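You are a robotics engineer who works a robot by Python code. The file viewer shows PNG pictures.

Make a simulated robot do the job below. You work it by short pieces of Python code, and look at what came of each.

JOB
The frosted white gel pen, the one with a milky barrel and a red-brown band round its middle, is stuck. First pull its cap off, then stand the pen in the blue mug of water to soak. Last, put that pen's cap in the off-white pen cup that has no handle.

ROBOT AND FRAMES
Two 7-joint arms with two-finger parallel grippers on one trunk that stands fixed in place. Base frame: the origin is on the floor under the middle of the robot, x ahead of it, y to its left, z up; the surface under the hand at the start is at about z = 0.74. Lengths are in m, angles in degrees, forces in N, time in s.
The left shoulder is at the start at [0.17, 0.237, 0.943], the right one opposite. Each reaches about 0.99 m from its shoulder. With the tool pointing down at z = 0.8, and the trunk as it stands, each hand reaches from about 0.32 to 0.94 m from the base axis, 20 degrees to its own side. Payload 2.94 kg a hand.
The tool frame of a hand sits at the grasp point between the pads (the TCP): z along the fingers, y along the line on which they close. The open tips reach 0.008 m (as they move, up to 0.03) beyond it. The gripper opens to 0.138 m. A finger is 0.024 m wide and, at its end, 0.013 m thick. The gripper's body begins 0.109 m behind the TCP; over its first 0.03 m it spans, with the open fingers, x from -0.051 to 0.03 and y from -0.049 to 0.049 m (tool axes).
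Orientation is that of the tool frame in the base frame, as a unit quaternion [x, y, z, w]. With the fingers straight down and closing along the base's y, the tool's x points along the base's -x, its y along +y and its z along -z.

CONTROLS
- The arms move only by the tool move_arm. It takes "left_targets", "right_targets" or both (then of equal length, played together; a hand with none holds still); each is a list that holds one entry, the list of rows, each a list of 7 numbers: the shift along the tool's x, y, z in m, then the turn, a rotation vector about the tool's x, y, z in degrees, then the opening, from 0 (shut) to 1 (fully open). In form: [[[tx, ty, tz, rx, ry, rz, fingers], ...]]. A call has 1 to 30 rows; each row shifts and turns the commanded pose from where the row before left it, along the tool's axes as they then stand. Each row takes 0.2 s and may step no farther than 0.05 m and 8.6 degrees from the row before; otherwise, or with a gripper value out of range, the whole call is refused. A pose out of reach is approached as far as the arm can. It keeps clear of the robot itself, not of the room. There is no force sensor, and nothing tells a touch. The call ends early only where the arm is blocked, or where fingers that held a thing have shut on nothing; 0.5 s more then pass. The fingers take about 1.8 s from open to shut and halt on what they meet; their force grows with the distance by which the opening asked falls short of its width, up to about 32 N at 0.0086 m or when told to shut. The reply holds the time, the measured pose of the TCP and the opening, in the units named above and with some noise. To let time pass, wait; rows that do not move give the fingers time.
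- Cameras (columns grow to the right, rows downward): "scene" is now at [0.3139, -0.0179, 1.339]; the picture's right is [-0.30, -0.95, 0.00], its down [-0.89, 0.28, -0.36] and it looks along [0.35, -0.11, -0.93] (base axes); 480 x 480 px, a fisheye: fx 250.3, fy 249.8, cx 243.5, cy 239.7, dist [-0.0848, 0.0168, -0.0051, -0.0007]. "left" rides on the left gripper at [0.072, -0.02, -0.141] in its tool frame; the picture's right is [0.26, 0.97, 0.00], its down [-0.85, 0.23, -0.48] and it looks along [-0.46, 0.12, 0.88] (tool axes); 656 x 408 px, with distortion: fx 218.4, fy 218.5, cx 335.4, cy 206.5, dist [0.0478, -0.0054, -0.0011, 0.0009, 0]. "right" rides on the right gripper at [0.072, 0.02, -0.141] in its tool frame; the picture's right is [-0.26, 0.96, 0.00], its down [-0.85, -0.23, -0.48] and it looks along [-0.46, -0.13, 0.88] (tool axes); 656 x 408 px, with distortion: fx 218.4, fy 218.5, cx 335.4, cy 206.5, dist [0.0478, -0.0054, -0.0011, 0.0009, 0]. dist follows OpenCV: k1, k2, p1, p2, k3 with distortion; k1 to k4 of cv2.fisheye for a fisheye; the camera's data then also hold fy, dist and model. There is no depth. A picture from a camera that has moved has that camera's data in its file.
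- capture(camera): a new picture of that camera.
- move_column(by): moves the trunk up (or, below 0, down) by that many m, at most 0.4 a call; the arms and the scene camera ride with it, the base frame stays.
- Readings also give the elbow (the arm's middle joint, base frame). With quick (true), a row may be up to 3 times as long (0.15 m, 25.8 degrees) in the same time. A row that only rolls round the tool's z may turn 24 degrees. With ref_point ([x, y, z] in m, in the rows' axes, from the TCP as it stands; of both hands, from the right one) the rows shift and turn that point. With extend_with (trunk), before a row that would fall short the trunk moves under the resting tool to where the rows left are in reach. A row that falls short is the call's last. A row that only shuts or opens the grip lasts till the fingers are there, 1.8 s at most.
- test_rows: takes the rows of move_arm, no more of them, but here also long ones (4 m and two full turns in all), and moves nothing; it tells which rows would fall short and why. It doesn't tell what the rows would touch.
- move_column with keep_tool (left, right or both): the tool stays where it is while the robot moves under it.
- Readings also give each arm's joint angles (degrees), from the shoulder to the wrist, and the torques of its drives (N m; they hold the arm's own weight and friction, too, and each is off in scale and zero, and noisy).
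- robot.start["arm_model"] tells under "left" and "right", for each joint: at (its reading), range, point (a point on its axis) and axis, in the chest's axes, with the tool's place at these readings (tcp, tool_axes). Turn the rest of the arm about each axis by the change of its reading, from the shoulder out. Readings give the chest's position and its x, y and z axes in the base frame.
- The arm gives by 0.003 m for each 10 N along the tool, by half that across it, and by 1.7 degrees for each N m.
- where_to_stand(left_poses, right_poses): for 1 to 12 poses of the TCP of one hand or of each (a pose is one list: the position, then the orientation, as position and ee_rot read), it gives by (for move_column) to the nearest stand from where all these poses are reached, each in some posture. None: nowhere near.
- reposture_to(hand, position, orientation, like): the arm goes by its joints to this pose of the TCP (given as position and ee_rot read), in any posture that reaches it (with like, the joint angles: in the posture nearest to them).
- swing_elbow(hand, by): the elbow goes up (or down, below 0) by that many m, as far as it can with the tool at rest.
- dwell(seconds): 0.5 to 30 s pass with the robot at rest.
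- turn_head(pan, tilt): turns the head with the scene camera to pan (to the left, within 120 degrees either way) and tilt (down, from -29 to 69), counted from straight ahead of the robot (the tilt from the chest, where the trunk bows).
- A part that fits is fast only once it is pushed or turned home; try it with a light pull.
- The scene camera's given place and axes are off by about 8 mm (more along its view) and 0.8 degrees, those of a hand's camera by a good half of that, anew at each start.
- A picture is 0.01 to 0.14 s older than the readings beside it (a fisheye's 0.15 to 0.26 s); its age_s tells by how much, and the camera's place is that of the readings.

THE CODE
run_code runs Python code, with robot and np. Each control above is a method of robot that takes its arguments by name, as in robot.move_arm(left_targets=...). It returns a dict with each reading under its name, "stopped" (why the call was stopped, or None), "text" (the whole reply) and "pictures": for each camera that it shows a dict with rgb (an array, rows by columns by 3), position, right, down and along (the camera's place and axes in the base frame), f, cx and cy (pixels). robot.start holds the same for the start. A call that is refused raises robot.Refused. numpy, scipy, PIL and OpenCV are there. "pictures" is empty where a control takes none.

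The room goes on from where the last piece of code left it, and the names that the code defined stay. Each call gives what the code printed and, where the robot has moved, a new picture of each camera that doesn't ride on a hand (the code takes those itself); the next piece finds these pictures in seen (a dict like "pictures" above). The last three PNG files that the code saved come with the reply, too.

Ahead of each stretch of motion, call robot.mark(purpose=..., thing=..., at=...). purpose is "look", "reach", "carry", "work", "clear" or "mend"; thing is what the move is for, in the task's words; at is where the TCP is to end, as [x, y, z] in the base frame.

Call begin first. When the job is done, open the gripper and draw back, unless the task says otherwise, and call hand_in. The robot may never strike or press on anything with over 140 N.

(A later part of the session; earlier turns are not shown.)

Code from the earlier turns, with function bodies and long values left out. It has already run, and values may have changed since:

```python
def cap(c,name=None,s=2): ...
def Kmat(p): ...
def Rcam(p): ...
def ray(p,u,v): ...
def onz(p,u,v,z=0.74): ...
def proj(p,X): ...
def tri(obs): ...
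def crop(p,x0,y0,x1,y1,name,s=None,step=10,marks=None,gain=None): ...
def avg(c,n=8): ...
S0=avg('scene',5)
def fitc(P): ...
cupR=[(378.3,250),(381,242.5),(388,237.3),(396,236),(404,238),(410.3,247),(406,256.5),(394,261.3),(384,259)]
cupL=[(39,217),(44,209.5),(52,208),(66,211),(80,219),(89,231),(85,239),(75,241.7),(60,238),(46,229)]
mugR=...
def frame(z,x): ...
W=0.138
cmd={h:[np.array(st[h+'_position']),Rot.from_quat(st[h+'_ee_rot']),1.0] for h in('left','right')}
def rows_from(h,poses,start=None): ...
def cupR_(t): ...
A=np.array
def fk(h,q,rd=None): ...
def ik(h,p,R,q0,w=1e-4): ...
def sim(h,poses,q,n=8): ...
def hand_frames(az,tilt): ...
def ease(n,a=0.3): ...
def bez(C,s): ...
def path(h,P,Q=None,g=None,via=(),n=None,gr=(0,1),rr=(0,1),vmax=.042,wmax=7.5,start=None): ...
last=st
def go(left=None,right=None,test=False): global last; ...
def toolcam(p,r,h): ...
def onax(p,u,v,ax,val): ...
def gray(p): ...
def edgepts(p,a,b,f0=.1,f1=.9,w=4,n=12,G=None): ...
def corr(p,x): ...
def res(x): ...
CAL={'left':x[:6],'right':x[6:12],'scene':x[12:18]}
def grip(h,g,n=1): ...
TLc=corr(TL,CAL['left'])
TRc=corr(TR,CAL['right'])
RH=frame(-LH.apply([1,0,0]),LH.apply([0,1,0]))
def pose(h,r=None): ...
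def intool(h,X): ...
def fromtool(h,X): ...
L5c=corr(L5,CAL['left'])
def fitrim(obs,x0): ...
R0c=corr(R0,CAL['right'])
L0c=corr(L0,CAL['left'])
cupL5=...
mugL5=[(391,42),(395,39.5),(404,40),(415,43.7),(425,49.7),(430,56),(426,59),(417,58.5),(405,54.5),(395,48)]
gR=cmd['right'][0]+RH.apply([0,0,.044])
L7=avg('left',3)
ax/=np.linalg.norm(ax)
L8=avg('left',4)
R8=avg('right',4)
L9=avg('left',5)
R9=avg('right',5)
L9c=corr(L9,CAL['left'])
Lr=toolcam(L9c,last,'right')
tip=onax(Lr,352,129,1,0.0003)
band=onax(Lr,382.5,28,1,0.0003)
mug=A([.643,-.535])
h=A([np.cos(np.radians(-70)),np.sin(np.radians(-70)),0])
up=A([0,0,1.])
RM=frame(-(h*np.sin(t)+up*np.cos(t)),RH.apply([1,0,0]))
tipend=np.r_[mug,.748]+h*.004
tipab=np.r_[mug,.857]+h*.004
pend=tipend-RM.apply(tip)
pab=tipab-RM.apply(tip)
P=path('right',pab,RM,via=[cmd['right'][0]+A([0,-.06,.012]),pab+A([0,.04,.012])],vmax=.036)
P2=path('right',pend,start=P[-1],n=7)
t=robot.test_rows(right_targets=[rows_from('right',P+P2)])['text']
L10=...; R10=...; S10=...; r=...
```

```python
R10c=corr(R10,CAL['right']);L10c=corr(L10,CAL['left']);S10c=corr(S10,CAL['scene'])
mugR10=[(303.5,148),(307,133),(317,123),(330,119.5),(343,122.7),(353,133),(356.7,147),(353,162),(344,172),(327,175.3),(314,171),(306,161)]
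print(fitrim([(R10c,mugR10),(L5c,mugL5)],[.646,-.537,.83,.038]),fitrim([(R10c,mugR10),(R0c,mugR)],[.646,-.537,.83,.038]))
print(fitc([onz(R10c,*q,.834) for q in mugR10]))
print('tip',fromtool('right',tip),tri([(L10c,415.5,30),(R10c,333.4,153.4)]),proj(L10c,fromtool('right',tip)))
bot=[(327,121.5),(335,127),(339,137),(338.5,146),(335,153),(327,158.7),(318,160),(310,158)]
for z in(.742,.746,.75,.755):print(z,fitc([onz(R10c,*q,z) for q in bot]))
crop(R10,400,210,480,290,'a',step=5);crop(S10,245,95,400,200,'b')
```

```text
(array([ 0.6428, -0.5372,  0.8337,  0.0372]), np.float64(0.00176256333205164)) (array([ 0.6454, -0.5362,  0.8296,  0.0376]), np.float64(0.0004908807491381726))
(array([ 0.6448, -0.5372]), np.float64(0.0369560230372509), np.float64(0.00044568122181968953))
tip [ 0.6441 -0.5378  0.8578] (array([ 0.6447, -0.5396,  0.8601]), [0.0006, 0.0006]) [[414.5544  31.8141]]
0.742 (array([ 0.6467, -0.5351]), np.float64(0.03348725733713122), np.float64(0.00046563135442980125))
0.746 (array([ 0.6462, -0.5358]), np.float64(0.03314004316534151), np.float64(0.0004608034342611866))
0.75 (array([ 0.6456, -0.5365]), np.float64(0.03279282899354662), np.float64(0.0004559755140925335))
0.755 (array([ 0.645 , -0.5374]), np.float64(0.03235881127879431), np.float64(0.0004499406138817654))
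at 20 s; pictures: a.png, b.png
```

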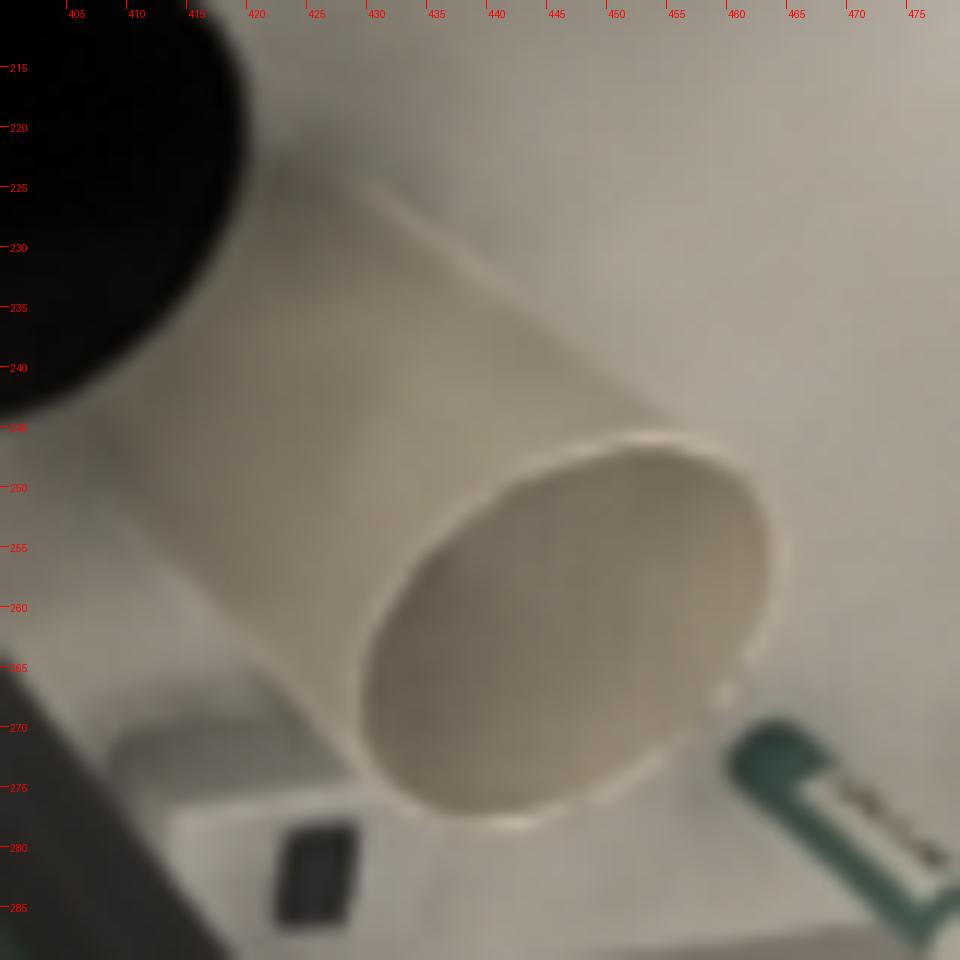

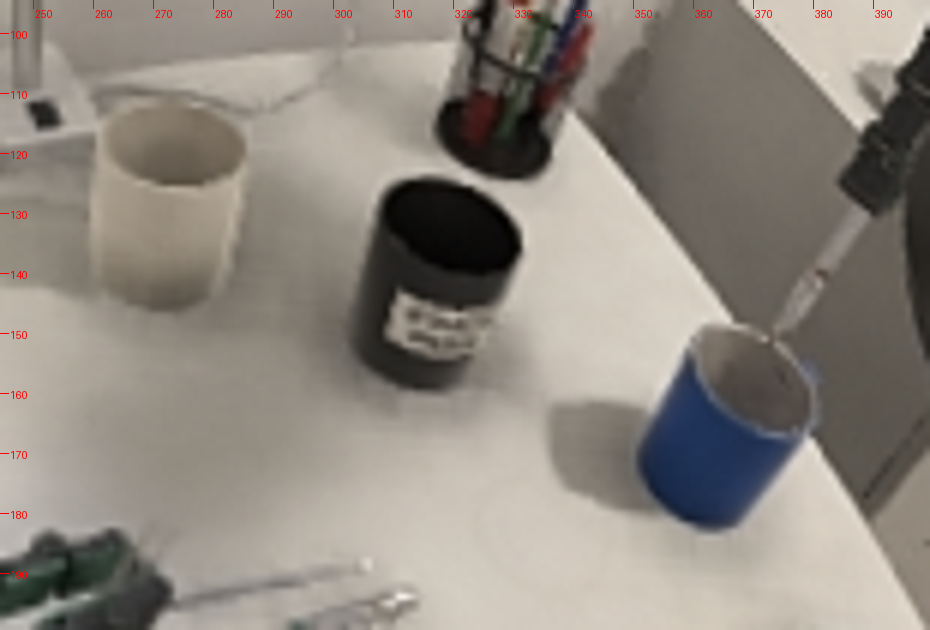

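```python
pend=cmd['right'][0]+A([0.001,0,-.110])+h*.002
robot.mark(purpose='carry',thing="the uncapped gel pen, into the blue mug of water",at=list(map(float,pend)))
r=go(right=path('right',pend,n=8))
L11=avg('left',4);R11=avg('right',4)
print('tip',fromtool('right',tip))
crop(R11,270,110,410,240,'b',step=5);crop(L11,360,0,450,120,'c',step=5)
```

```text
right cmd [ 0.6617 -0.57    0.8779] meas [0.66, -0.5698, 0.8801] rot err [-0.0153  0.0468  0.3978] w 0.0103 
  q [141.3, 41.2, 117.4, 66.3, 50.3, 99.1, 90.5] tau [21.11, -3.02, -6.26, -5.59, 1.08, 0.5, -0.02] elbow [0.4735, -0.3345, 1.1364]
stopped None t 22.5
tip [ 0.6442 -0.5404  0.7492]
at 22 s; pictures: scene, b.png, c.png
```

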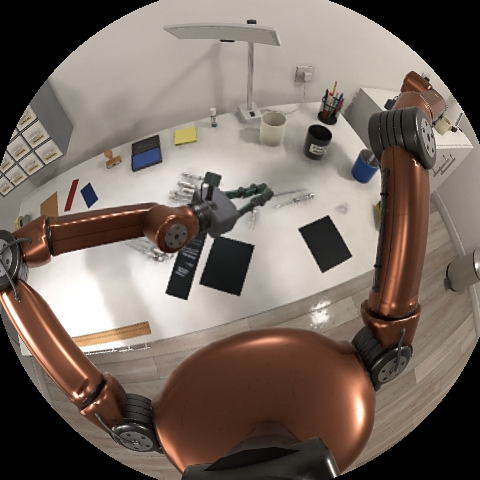

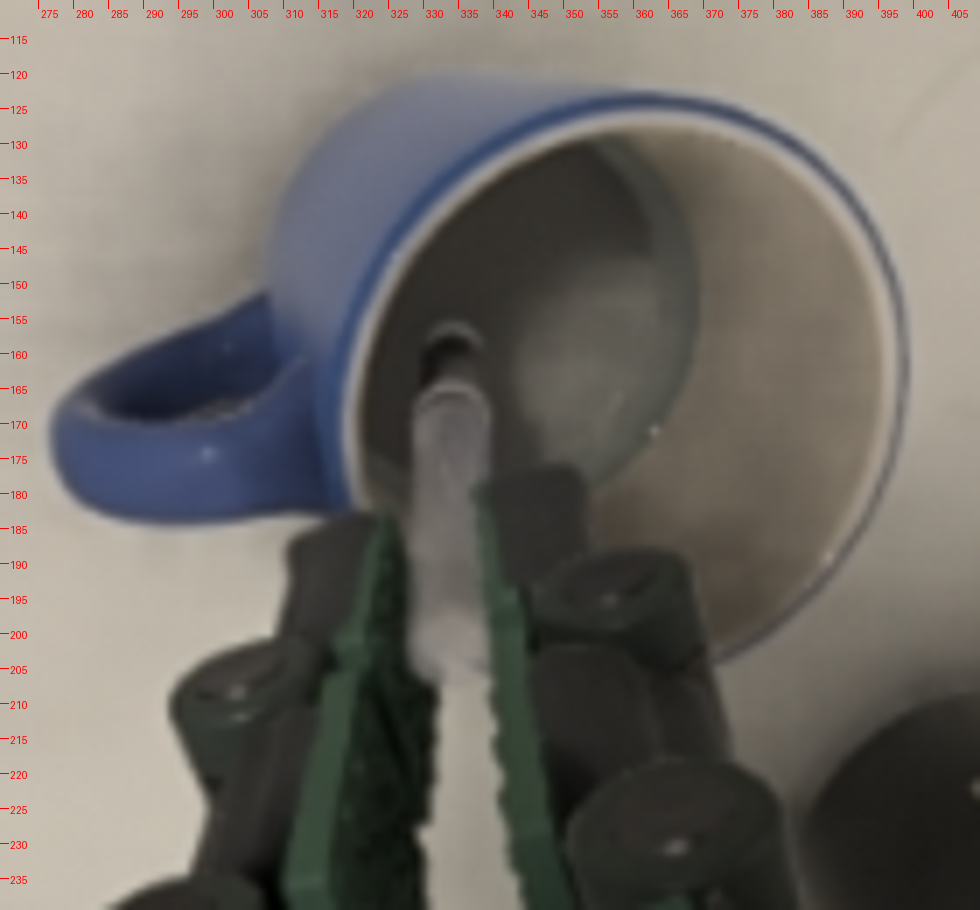

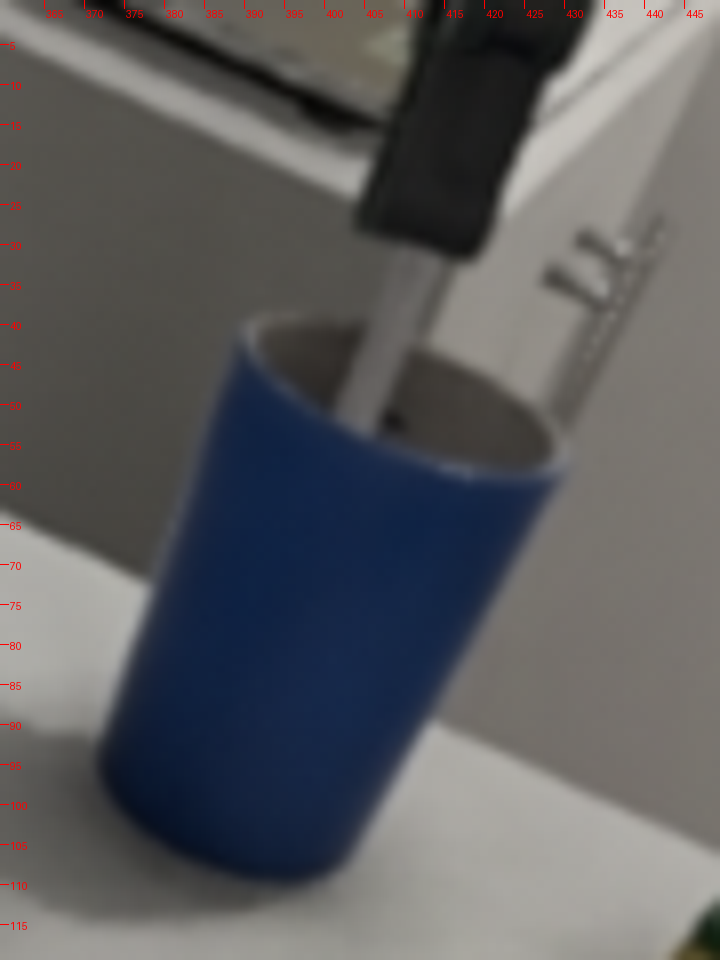

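```python
robot.mark(purpose='clear',thing="the gel pen standing in the blue mug",at=[0.65,-0.58,0.98])
r=go(right=grip('right',.036/W))
L12=avg('left',4);R12=avg('right',4)
crop(R12,270,110,410,240,'b',step=5);crop(L12,360,0,450,120,'c',step=5)
cupR10=[(429,267),(432,258),(440,250.5),(453,246),(461,248.5),(464.7,256),(460,267),(450,275.7),(441,278),(433,276)]
print('cup',fitrim([(R0c,cupR),(L0c,cupL),(L5c,cupL5),(R10c,cupR10)],[.86,-.286,.837,.038]))
cup=A([.860,-.288])
for az in (-37,-45,-55):
  for t in (25,30,35,40):
    a=np.radians(az);tt=np.radians(t);Q=frame([np.cos(a)*np.sin(tt),np.sin(a)*np.sin(tt),-np.cos(tt)],up)
    pc=np.r_[cup,.82]-Q.apply([0,0,.023]);pa=pc+A([0,0,.05])
    print(az,t,robot.test_rows(left_targets=[rows_from('left',[(pa,Q,0),(pc,Q,0)])])['text'][:150],'wrist',pa-Q.apply([0,0,.257]))
```

```text
right cmd [ 0.6617 -0.57    0.8779] meas [0.6598, -0.5701, 0.8799] rot err [-0.0153  0.0468  0.3978] w 0.0362 
  q [141.3, 41.2, 117.4, 66.3, 50.3, 99.1, 90.5] tau [21.39, -2.64, -5.98, -5.2, 1.12, 0.39, -0.02] elbow [0.4735, -0.3345, 1.1364]
stopped None t 23.3
cup (array([ 0.8607, -0.2887,  0.8355,  0.0385]), np.float64(0.0012607593429669395))
-37 25 left hand would fall short: row 1, 2 (row 1: joint 3 at its end (1 is at the shoulder); short by 0.027 m and 5.0 degrees; no clear posture reaches the wrist [ 0.7655 -0.2168  1.1238]
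-37 30 left hand would fall short: row 1, 2 (row 1: joint 3 at its end (1 is at the shoulder); short by 0.012 m and 2.0 degrees; another posture of the arm r wrist [ 0.7482 -0.2037  1.1125]
-37 35 every row is in reach wrist [ 0.7317 -0.1913  1.0994]
-37 40 every row is in reach wrist [ 0.7163 -0.1797  1.0845]
-45 25 left hand would fall short: row 1, 2 (row 1: joint 3 at its end (1 is at the shoulder); short by 0.027 m and 4.0 degrees; no clear posture reaches the wrist [ 0.7763 -0.2043  1.1238]
-45 30 left hand would fall short: row 1, 2 (row 1: joint 3 at its end (1 is at the shoulder); short by 0.013 m and 2.0 degrees; another posture of the arm r wrist [ 0.761  -0.189   1.1125]
-45 35 every row is in reach wrist [ 0.7464 -0.1744  1.0994]
-45 40 every row is in reach wrist [ 0.7327 -0.1607  1.0845]
-55 25 left hand would fall short: row 1, 2 (row 1: the arm is stretched; short by 0.031 m and 5.0 degrees; no clear posture reaches the last pose from here; wrist [ 0.7921 -0.1911  1.1238]
-55 30 left hand would fall short: row 1, 2 (row 1: joint 3 at its end (1 is at the shoulder); short by 0.017 m and 2.0 degrees; the last pose is in reach wi wrist [ 0.7797 -0.1733  1.1125]
-55 35 every row is in reach wrist [ 0.7679 -0.1564  1.0994]
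-55 40 every row is in reach wrist [ 0.7568 -0.1406  1.0845]
at 23 s; pictures: scene, b.png, c.png
```

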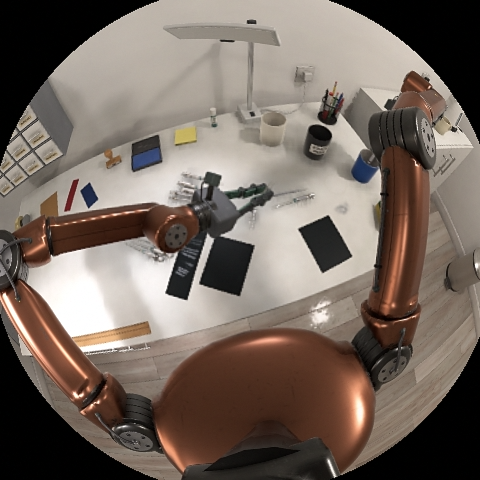

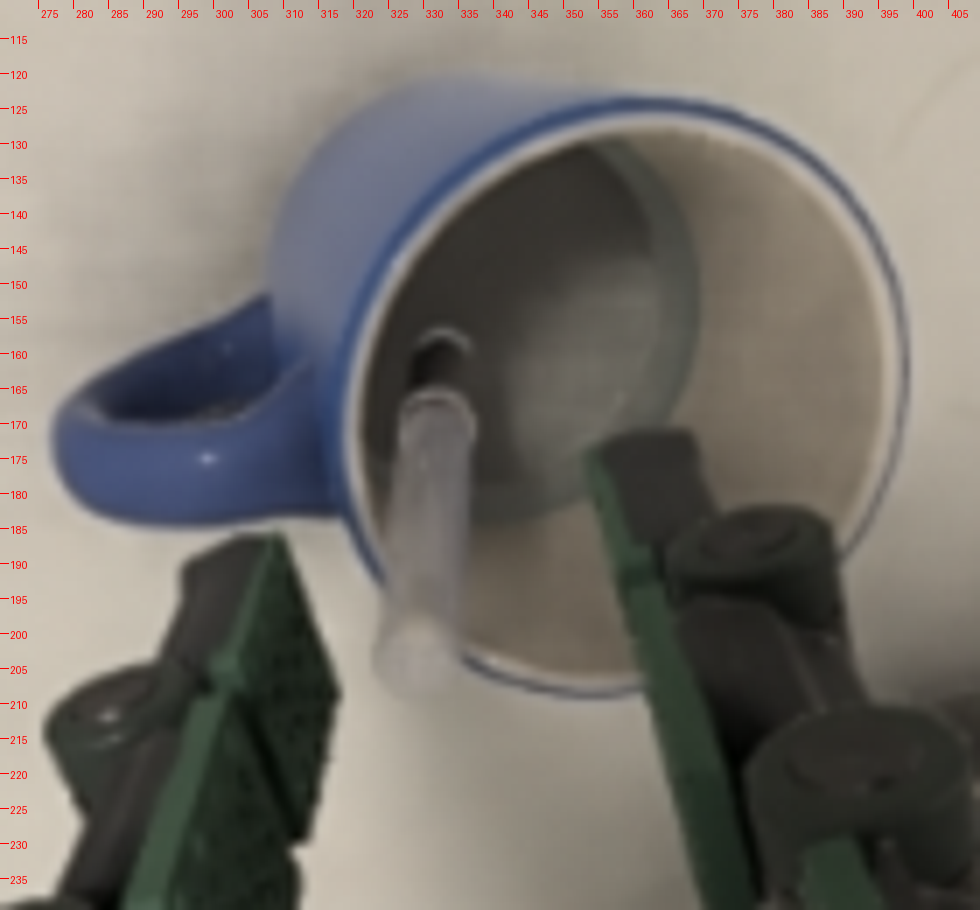

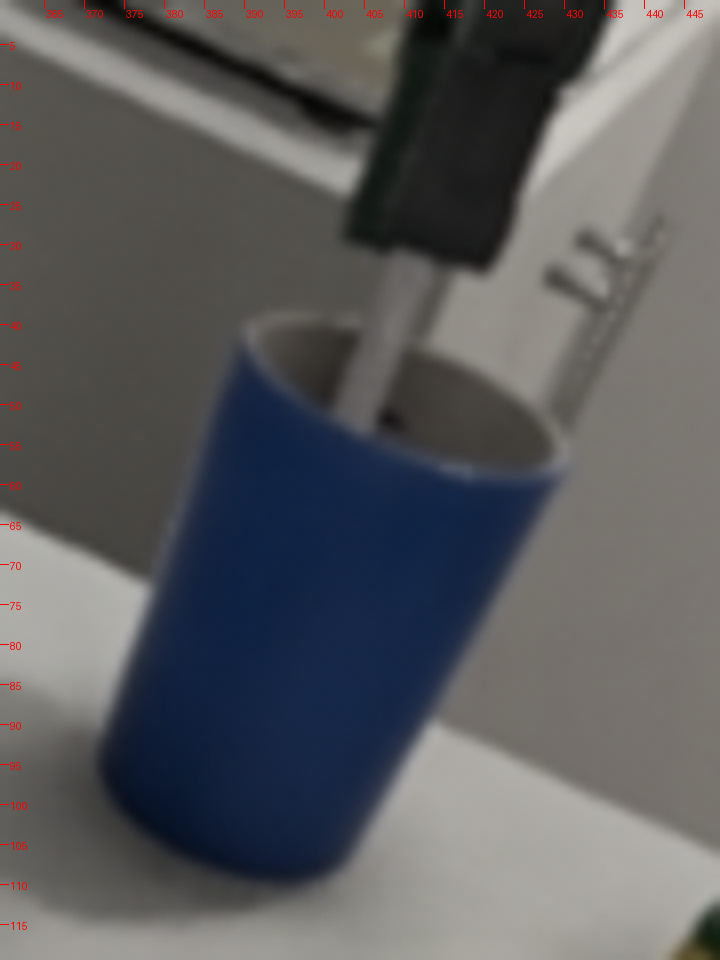

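```python
back=A([.635,-.56,.98]);robot.mark(purpose='clear',thing="the gel pen standing in the blue mug",at=list(map(float,back)))
r=go(right=path('right',back,g=.6,via=[cmd['right'][0]-RM.apply([0,0,.04]),cmd['right'][0]-RM.apply([0,0,.08])],n=7,gr=(.3,1)))
a=np.radians(-42);tt=np.radians(47);hc=A([np.cos(a),np.sin(a),0]);QC=frame(hc*np.sin(tt)-up*np.cos(tt),up)
cc=A([.0025,0,.023])
pc=np.r_[cup,.833]+hc*.003-QC.apply(cc);pa=pc+A([0,0,.042])-hc*.008
P=path('left',pa,QC,via=[cmd['left'][0]+A([.04,-.02,.05]),pa-hc*.08+A([0,0,.006])],vmax=.034)
P2=path('left',pc,start=P[-1],n=5)
print(A([np.r_[p+R.apply([-.03,0,.027]),p+R.apply([0,0,-.257])] for p,R,g in P]))
t=robot.test_rows(left_targets=[rows_from('left',P+P2)])['text'];print(t)
sim('left',P[1::2]+P2[-1:],last['left_joint angles'],1)
R13=avg('right',3);crop(R13,270,110,410,240,'b',step=5)
```

```text
right cmd [ 0.635 -0.56   0.98 ] meas [0.6315, -0.5599, 0.9814] rot err [ 0.1164 -0.0455  0.3865] w 0.0832 
  q [149.8, 41.8, 110.6, 61.5, 45.6, 108.5, 91.9] tau [19.41, -4.48, -5.4, -6.31, 1.01, 0.58, 0.06] elbow [0.4445, -0.3296, 1.1818]
stopped None t 25.2
[[ 0.6119 -0.1623  0.7947  0.5268  0.0663  0.9432]
 [ 0.6215 -0.1661  0.8035  0.5323  0.0584  0.9556]
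 [ 0.6396 -0.1731  0.815   0.5438  0.0444  0.9733]
 [ 0.6664 -0.1831  0.8266  0.5622  0.024   0.9932]
 [ 0.6956 -0.1944  0.8353  0.5834  0.0012  1.0106]
 [ 0.725  -0.2064  0.8416  0.6056 -0.0231  1.0253]
 [ 0.7542 -0.2193  0.846   0.6287 -0.049   1.0378]
 [ 0.7831 -0.2334  0.8487  0.6522 -0.0766  1.0483]
 [ 0.8096 -0.2484  0.8497  0.6746 -0.105   1.0565]
 [ 0.8281 -0.2607  0.8495  0.6906 -0.1273  1.0612]
 [ 0.8386 -0.2689  0.8488  0.6999 -0.1416  1.0635]
 [ 0.842  -0.2718  0.8485  0.7028 -0.1465  1.0641]]
every row is in reach
    left [ 139.   53. -120.  116.  -38.  -11.  -27.] 0.0 elbow [0.4772 0.3605 1.1226]
    left [ 146.   48. -124.  108.  -31.   -7.  -24.] 0.0 elbow [0.4687 0.3193 1.1566]
    left [ 150.   39. -128.   96.  -23.    1.  -19.] 0.0 elbow [0.4645 0.2605 1.1761]
    left [ 151.   29. -132.   80.  -16.   10.  -15.] 0.0 elbow [0.4639 0.1925 1.1736]
    left [ 150.   18. -137.   62.  -11.   21.  -11.] 0.0 elbow [0.4664 0.1297 1.1482]
    left [ 149.   14. -139.   54.   -9.   26.   -9.] 0.0 elbow [0.4679 0.1069 1.1322]
    left [ 145.   12. -139.   54.  -10.   22.   -9.] 0.0 elbow [0.4785 0.1    1.1089]
at 25 s; pictures: scene, b.png
```

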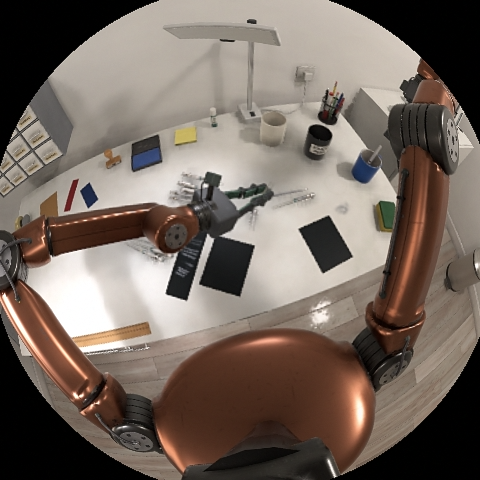

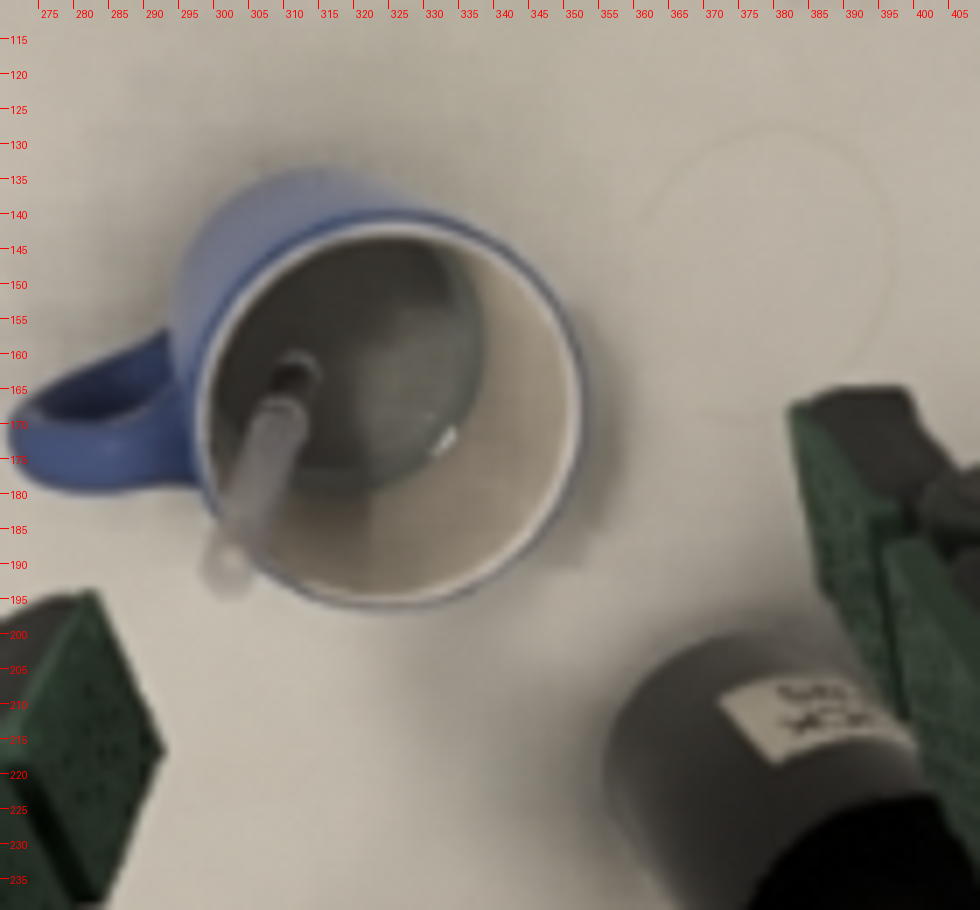

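```python
robot.mark(purpose='carry',thing="the pen's cap, into the off-white pen cup",at=list(map(float,pc)))
r=go(left=P)
L14=avg('left',4);R14=avg('right',4);L14c=corr(L14,CAL['left']);R14c=corr(R14,CAL['right'])
th=np.linspace(0,2*np.pi,24,endpoint=False);rim=np.c_[cup[0]+.0385*np.cos(th),cup[1]+.0385*np.sin(th),np.full(24,.8355)]
ends=[fromtool('left',X) for X in([.034,.001,.023],[-.029,.004,.023])];print(ends)
crop(L14,250,110,410,270,'a',marks=proj(L14c,rim));crop(R14,400,220,520,340,'b',marks=list(proj(R14c,rim))+list(proj(R14c,ends)))
```

```text
left cmd [ 0.8425 -0.2723  0.8889] meas [0.8413, -0.2726, 0.8891] rot err [-0.1711  0.3202 -0.2595] w 0.0161 
  q [147.9, 15.3, -135.8, 54.2, -15.3, 26.1, -5.7] tau [26.01, 11.5, 5.52, -9.76, 1.3, -1.03, -0.2] elbow [0.4717, 0.1152, 1.1288]
stopped None t 28.9
[array([ 0.8704, -0.3   ,  0.8985]), array([ 0.8364, -0.2739,  0.8522])]
at 29 s; pictures: scene, a.png, b.png
```

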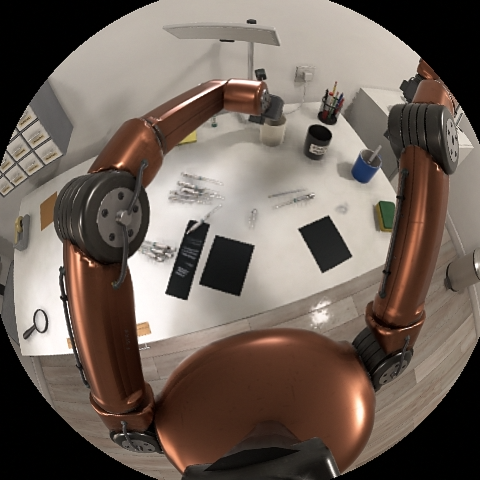

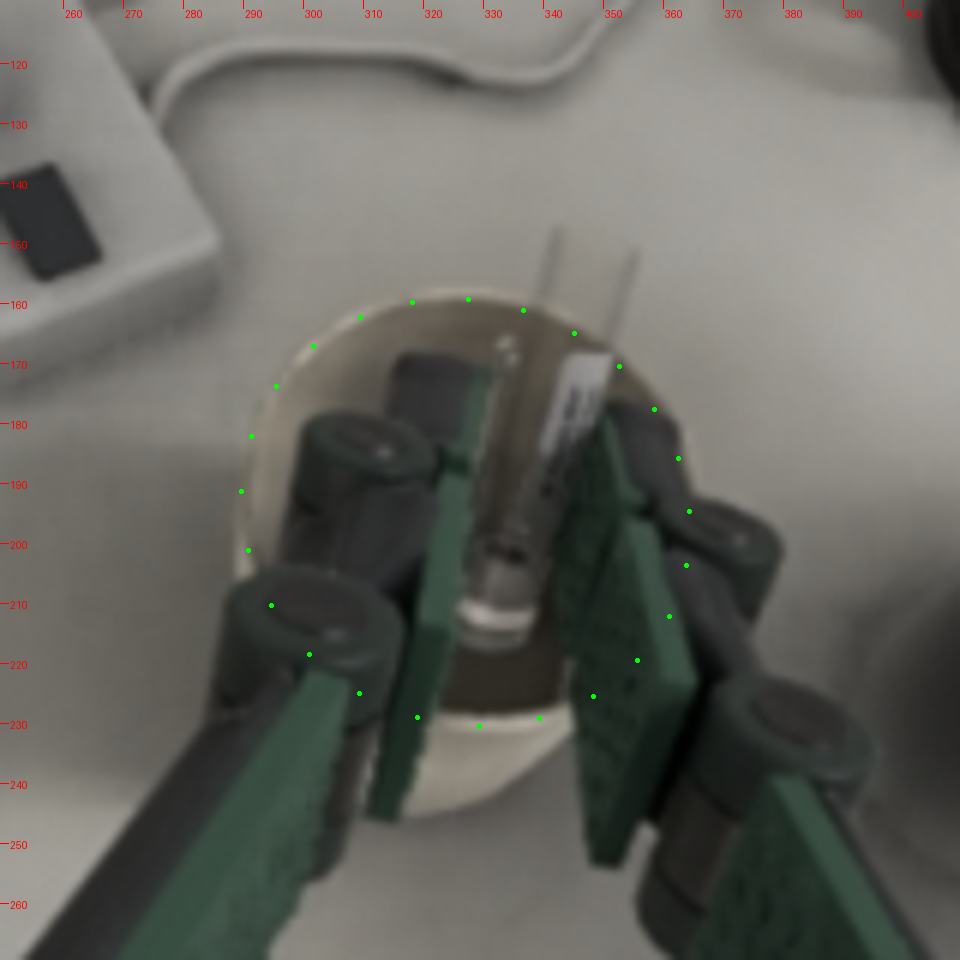

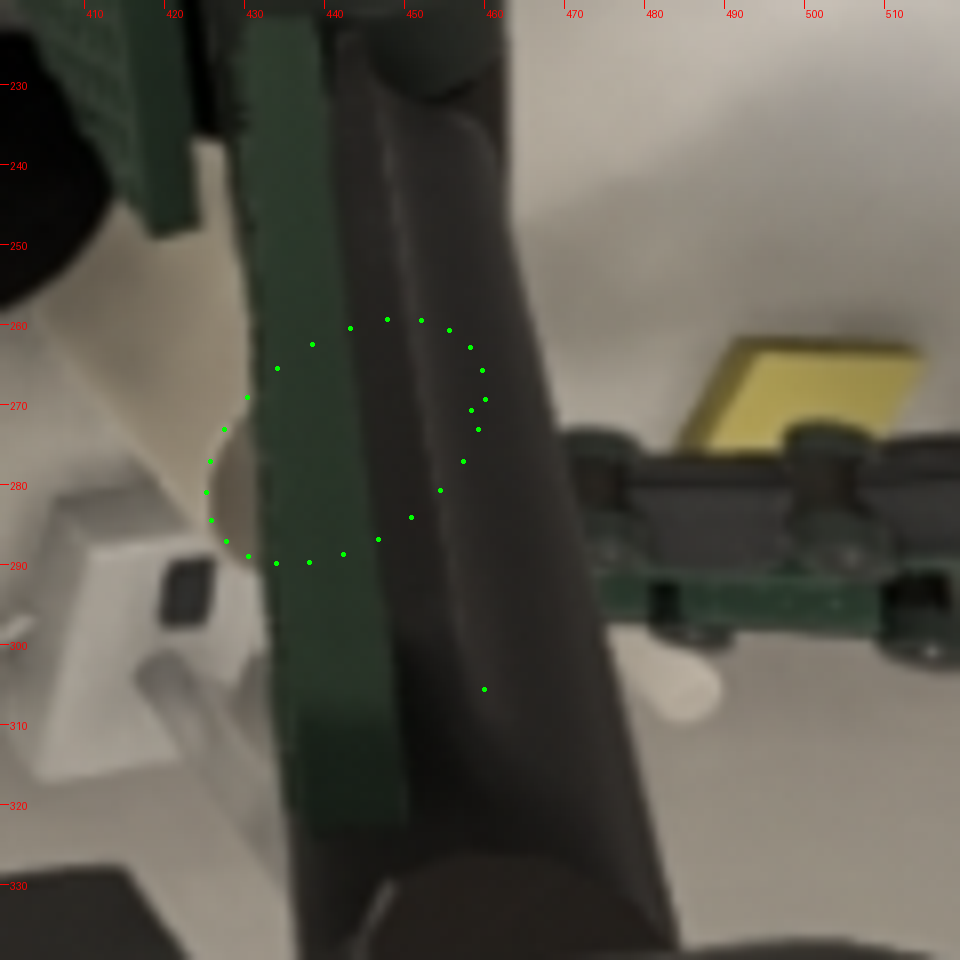

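```python
cup2=cup+hc*.001
def clear(p,Q,w):
    F=[]
    for z in np.linspace(-.05,.03,41):
        th_=np.interp(z,[-.05,.005,.03],[.023,.022,.013])
        for y in np.linspace(0,th_,8):
            for s in(1,-1):
                for x in np.linspace(-.013,.013,7):F.append([x,s*(w/2+y),z])
    X=Q.apply(F)+p;rr=np.linalg.norm(X[:,:2]-cup2,axis=1)
    return np.min(np.hypot(np.maximum(np.abs(rr-.0385)-.0015,0),np.maximum(X[:,2]-.837,0)))
best=None
for z in (.842,.839,.836,.833,.83):
    p=np.r_[cup2,z]+hc*.005-QC.apply(cc);c=clear(p,QC,.024);print(z,c)
    if c>.003 or best is None:best=p
pc=best;print(pc)
robot.mark(purpose='carry',thing="the pen's cap, into the off-white pen cup",at=list(map(float,pc)))
r=go(left=path('left',pc,via=[pc+A([0,0,.025])],n=5))
print(clear(*pose('left'),.024),[np.r_[fromtool('left',X)[:2]-cup2,fromtool('left',X)[2]] for X in([.034,.001,.023],[-.029,.004,.023])])
L15=avg('left',4);crop(L15,250,110,410,270,'a',marks=proj(corr(L15,CAL['left']),rim))
```

```text
Traceback (most recent call last):
  File "code26", line 2, in <module>
    cup2=cup+hc*.001
         ~~~^~~~~~~~
ValueError: operands could not be broadcast together with shapes (2,) (3,)
at 29 s; pictures: none, as the robot has not moved
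```

```python
cup2=cup+hc[:2]*.001
def clear(p,Q,w):
    F=[]
    for z in np.linspace(-.05,.03,41):
        th_=np.interp(z,[-.05,.005,.03],[.023,.022,.013])
        for y in np.linspace(0,th_,8):
            for s in(1,-1):
                for x in np.linspace(-.013,.013,7):F.append([x,s*(w/2+y),z])
    X=Q.apply(F)+p;rr=np.linalg.norm(X[:,:2]-cup2,axis=1)
    return np.min(np.hypot(np.maximum(np.abs(rr-.0385)-.0015,0),np.maximum(X[:,2]-.837,0)))
best=None
for z in (.845,.842,.839,.836,.833,.83):
    p=np.r_[cup2,z]+hc*.005-QC.apply(cc);c=clear(p,QC,.024);print(z,c)
    if c>.003 or best is None:best=p
pc=best;print(pc)
robot.mark(purpose='carry',thing="the pen's cap, into the off-white pen cup",at=list(map(float,pc)))
r=go(left=path('left',pc,via=[pc+A([0,0,.025])],n=5))
print(clear(*pose('left'),.024),[np.r_[fromtool('left',X)[:2]-cup2,fromtool('left',X)[2]] for X in([.034,.001,.023],[-.029,.004,.023])])
L15=avg('left',4);crop(L15,250,110,410,270,'a',marks=proj(corr(L15,CAL['left']),rim))
```

```text
0.845 0.004823504454774975
0.842 0.0029132566780922698
0.839 0.0009078303120569389
0.836 0.0
0.833 0.0
0.83 0.0
[ 0.8507 -0.2796  0.8589]
left cmd [ 0.8507 -0.2796  0.8589] meas [0.8484, -0.2811, 0.8591] rot err [-0.1711  0.3202 -0.2595] w 0.0161 
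  q [143.1, 14.2, -130.9, 49.6, -24.7, 27.2, -1.2] tau [26.58, 11.14, 6.22, -9.51, 1.37, -1.15, -0.19] elbow [0.4895, 0.1123, 1.0945]
stopped None t 30.5
0.002987224175214961 [array([ 0.0167, -0.0198,  0.8685]), array([-0.0172,  0.0063,  0.8222])]
at 31 s; pictures: scene, a.png
```

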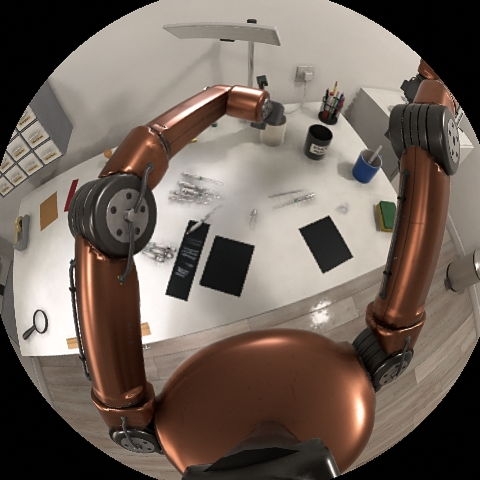

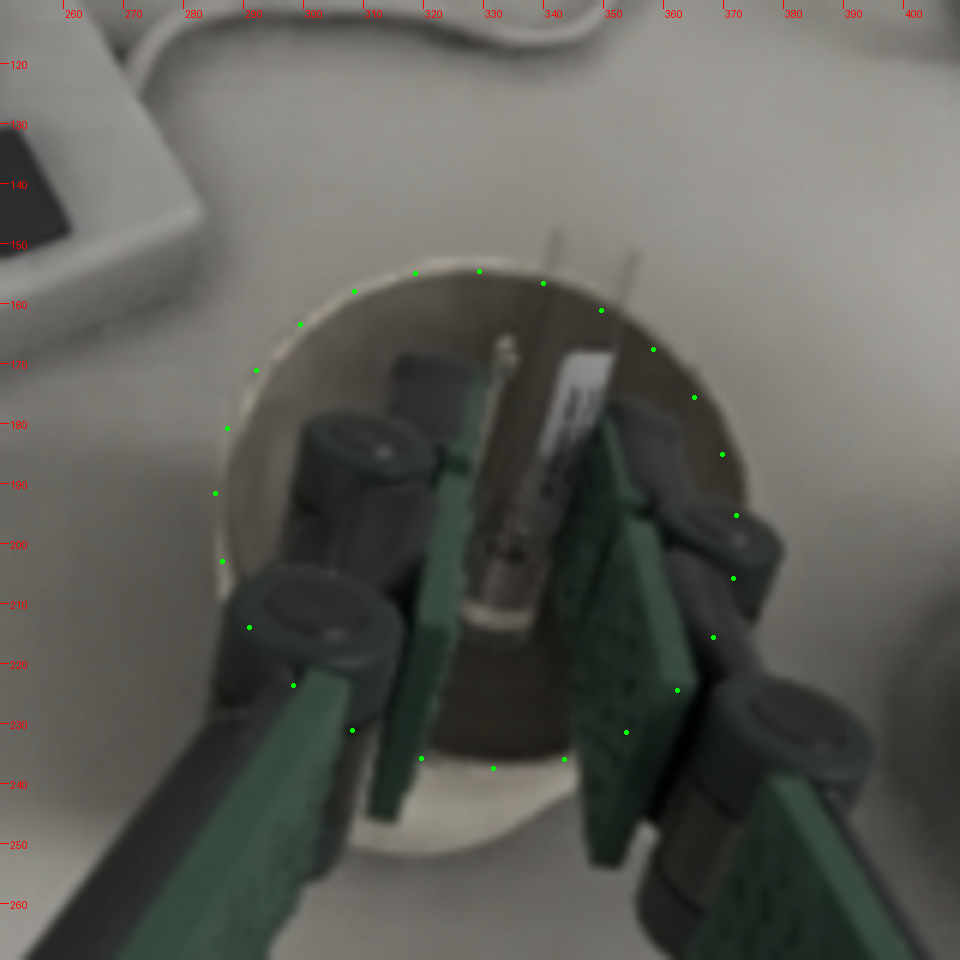

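```python
backL=A([.70,-.14,.92])
robot.mark(purpose='clear',thing="the pen's cap in the off-white pen cup",at=list(map(float,backL)))
r=go(left=grip('left',.025/W))
L16=avg('left',6);crop(L16,250,110,410,270,'a',marks=proj(corr(L16,CAL['left']),rim),gain=(0,170))
```

```text
left cmd [ 0.8507 -0.2796  0.8589] meas [0.8495, -0.2804, 0.8592] rot err [ 0.141   0.0553 -0.0073] w 0.0249 
  q [143.2, 14.0, -131.2, 49.4, -24.8, 27.6, -1.2] tau [26.15, 11.1, 5.95, -9.8, 1.33, -1.06, -0.19] elbow [0.4863, 0.1116, 1.1]
stopped None t 31.4
at 31 s; pictures: scene, a.png
```

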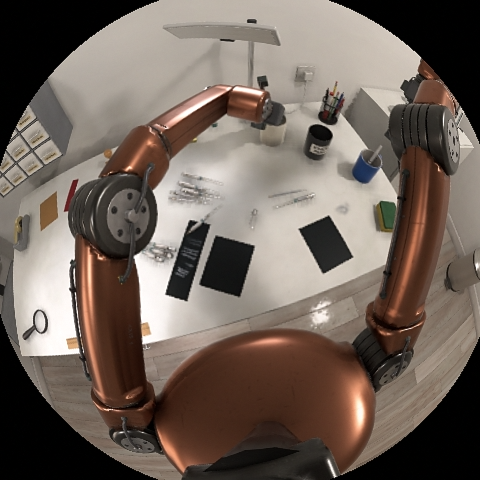

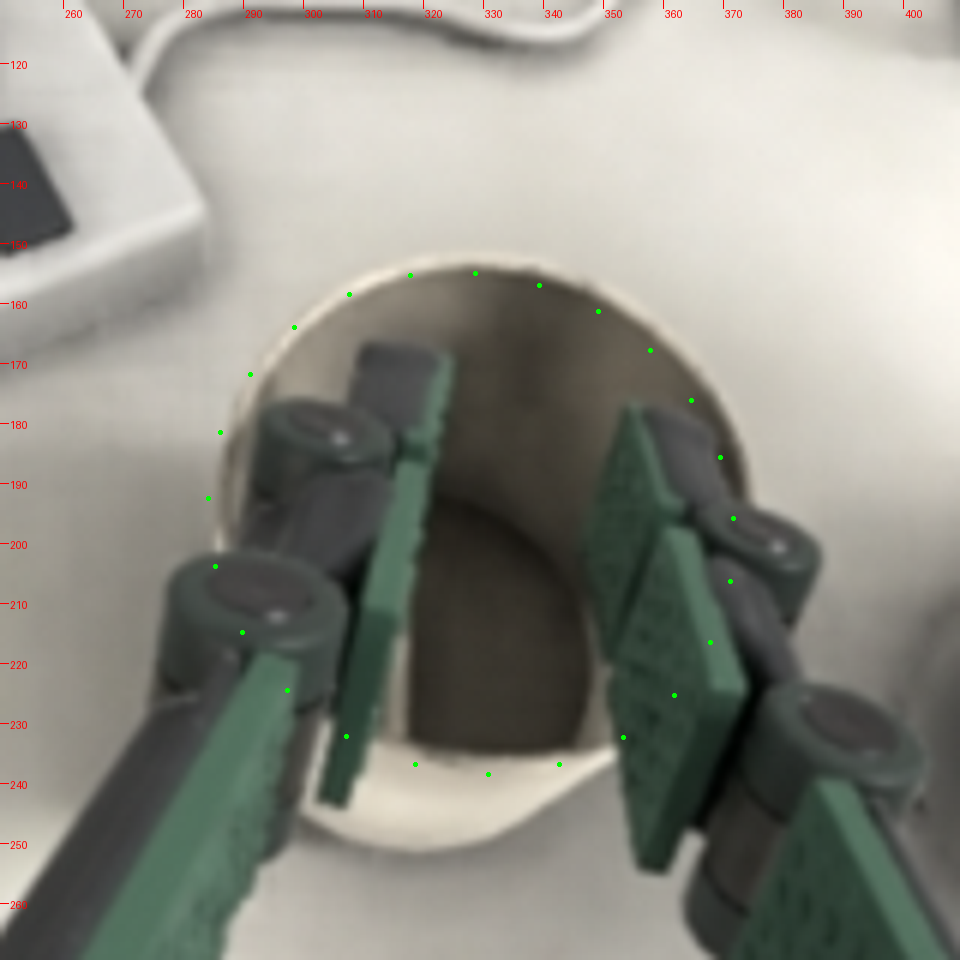

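```python
r=go(left=path('left',pc+A([0,0,.028])-hc*.003,g=.06/W,n=5,gr=(.4,1)))
L17=avg('left',8);crop(L17,280,150,380,260,'a',gain=(0,150));crop(L17,0,0,656,408,'b',s=2,step=50)
```

```text
left cmd [ 0.8485 -0.2776  0.8869] meas [0.8487, -0.2775, 0.8898] rot err [-0.2891  0.1078 -0.1943] w 0.0595 
  q [144.8, 15.2, -130.1, 48.8, -24.4, 30.3, -1.6] tau [26.2, 11.59, 6.21, -9.91, 1.38, -1.0, -0.21] elbow [0.483, 0.1137, 1.1138]
stopped None t 32.7
at 33 s; pictures: scene, a.png, b.png
```

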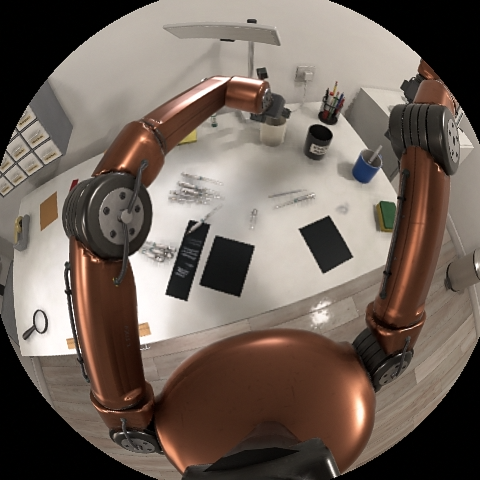

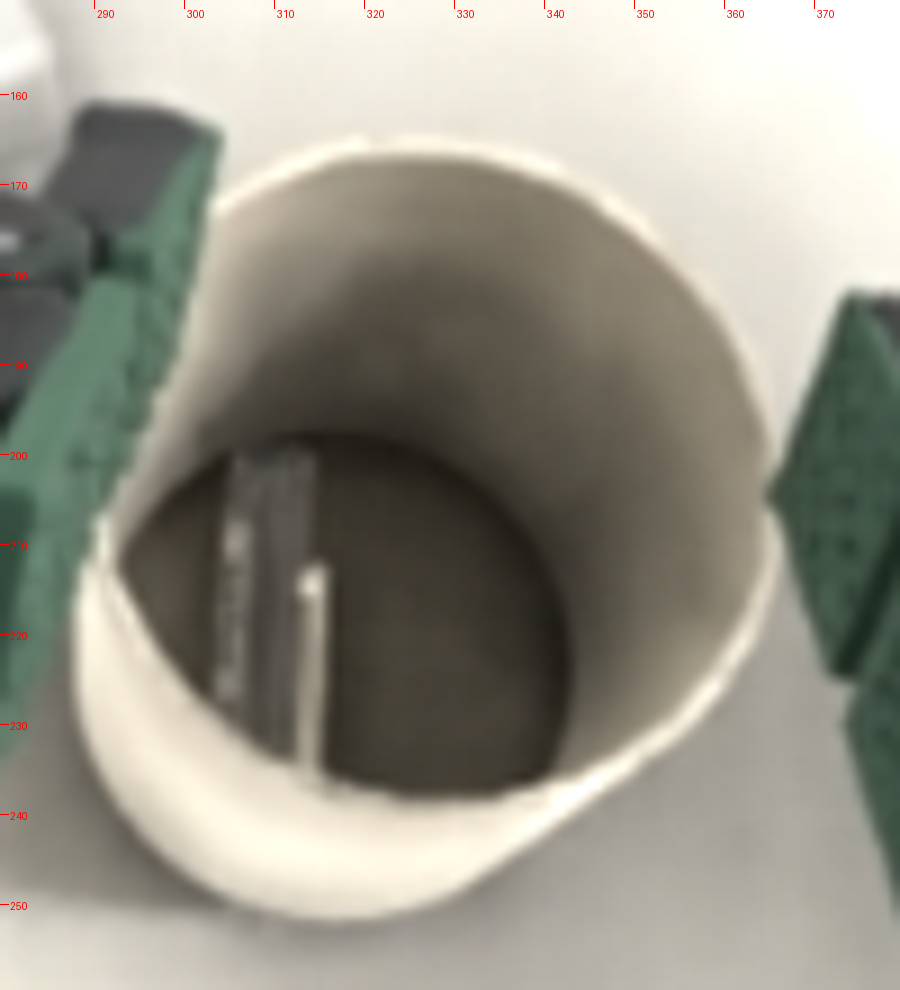

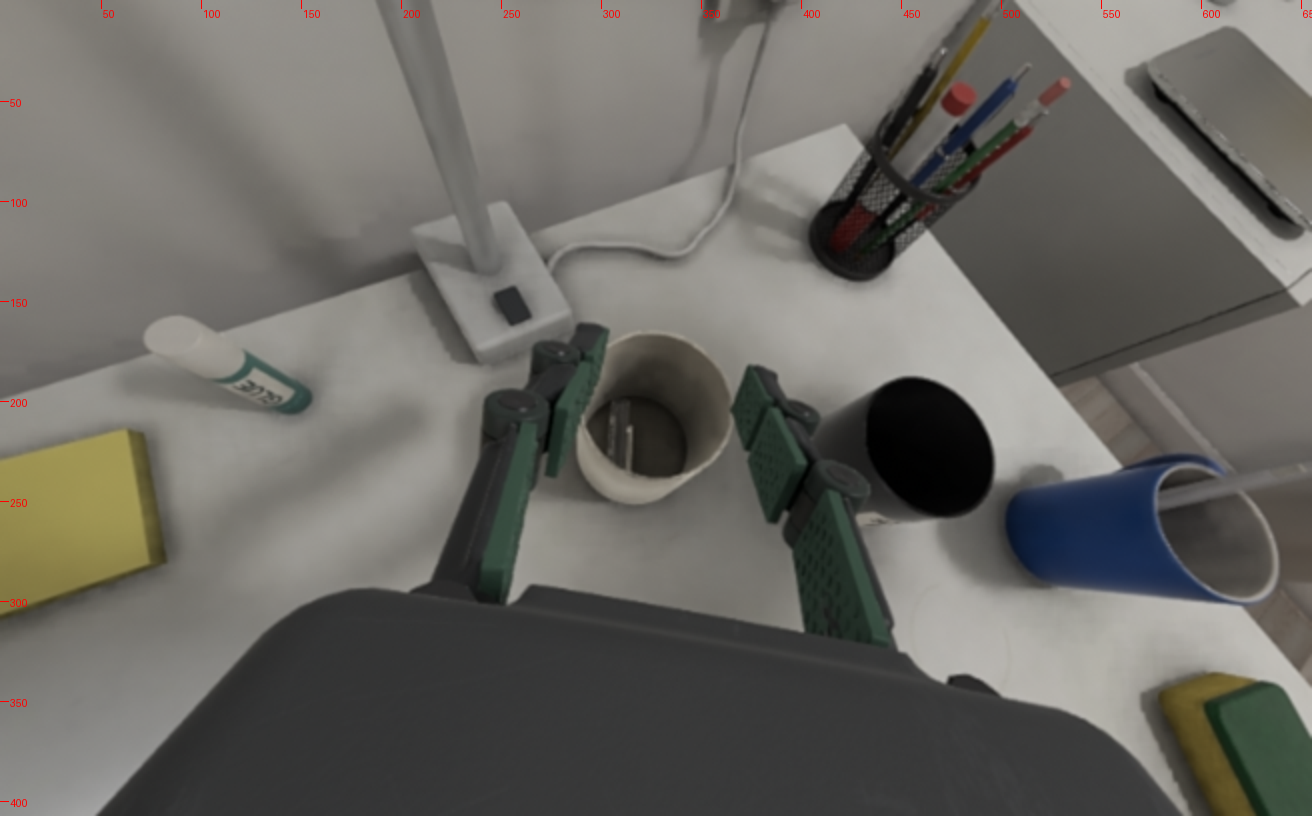

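```python
backL=A([.71,-.15,.90]);P=path('left',backL,g=1.0,n=7)
t=robot.test_rows(left_targets=[rows_from('left',P)])['text'];print(t)
if t.startswith('every row'):
    robot.mark(purpose='clear',thing="the pen's cap in the off-white pen cup",at=list(map(float,backL)))
    r=go(left=P)
S18=avg('scene',4);R18=avg('right',4);L18=avg('left',3)
both=np.concatenate([S0['rgb'][0:330,60:420],S18['rgb'][0:330,60:420]],1);crop(both,0,0,720,330,'a',s=2,step=1000)
crop(R18,270,110,410,240,'b',step=5);crop(L18,0,0,656,408,'c',s=2,step=50)
```

```text
every row is in reach
left cmd [ 0.71 -0.15  0.9 ] meas [0.7104, -0.1489, 0.899] rot err [ 0.0677  0.2615 -0.2725] w 0.1375 
  q [155.5, 42.1, -119.4, 93.5, -70.7, 26.2, 38.8] tau [20.41, 5.93, 9.57, -8.08, 0.85, -0.75, -0.24] elbow [0.4367, 0.2711, 1.2088]
stopped None t 34.7
at 35 s; pictures: scene, a.png, b.png, c.png
```

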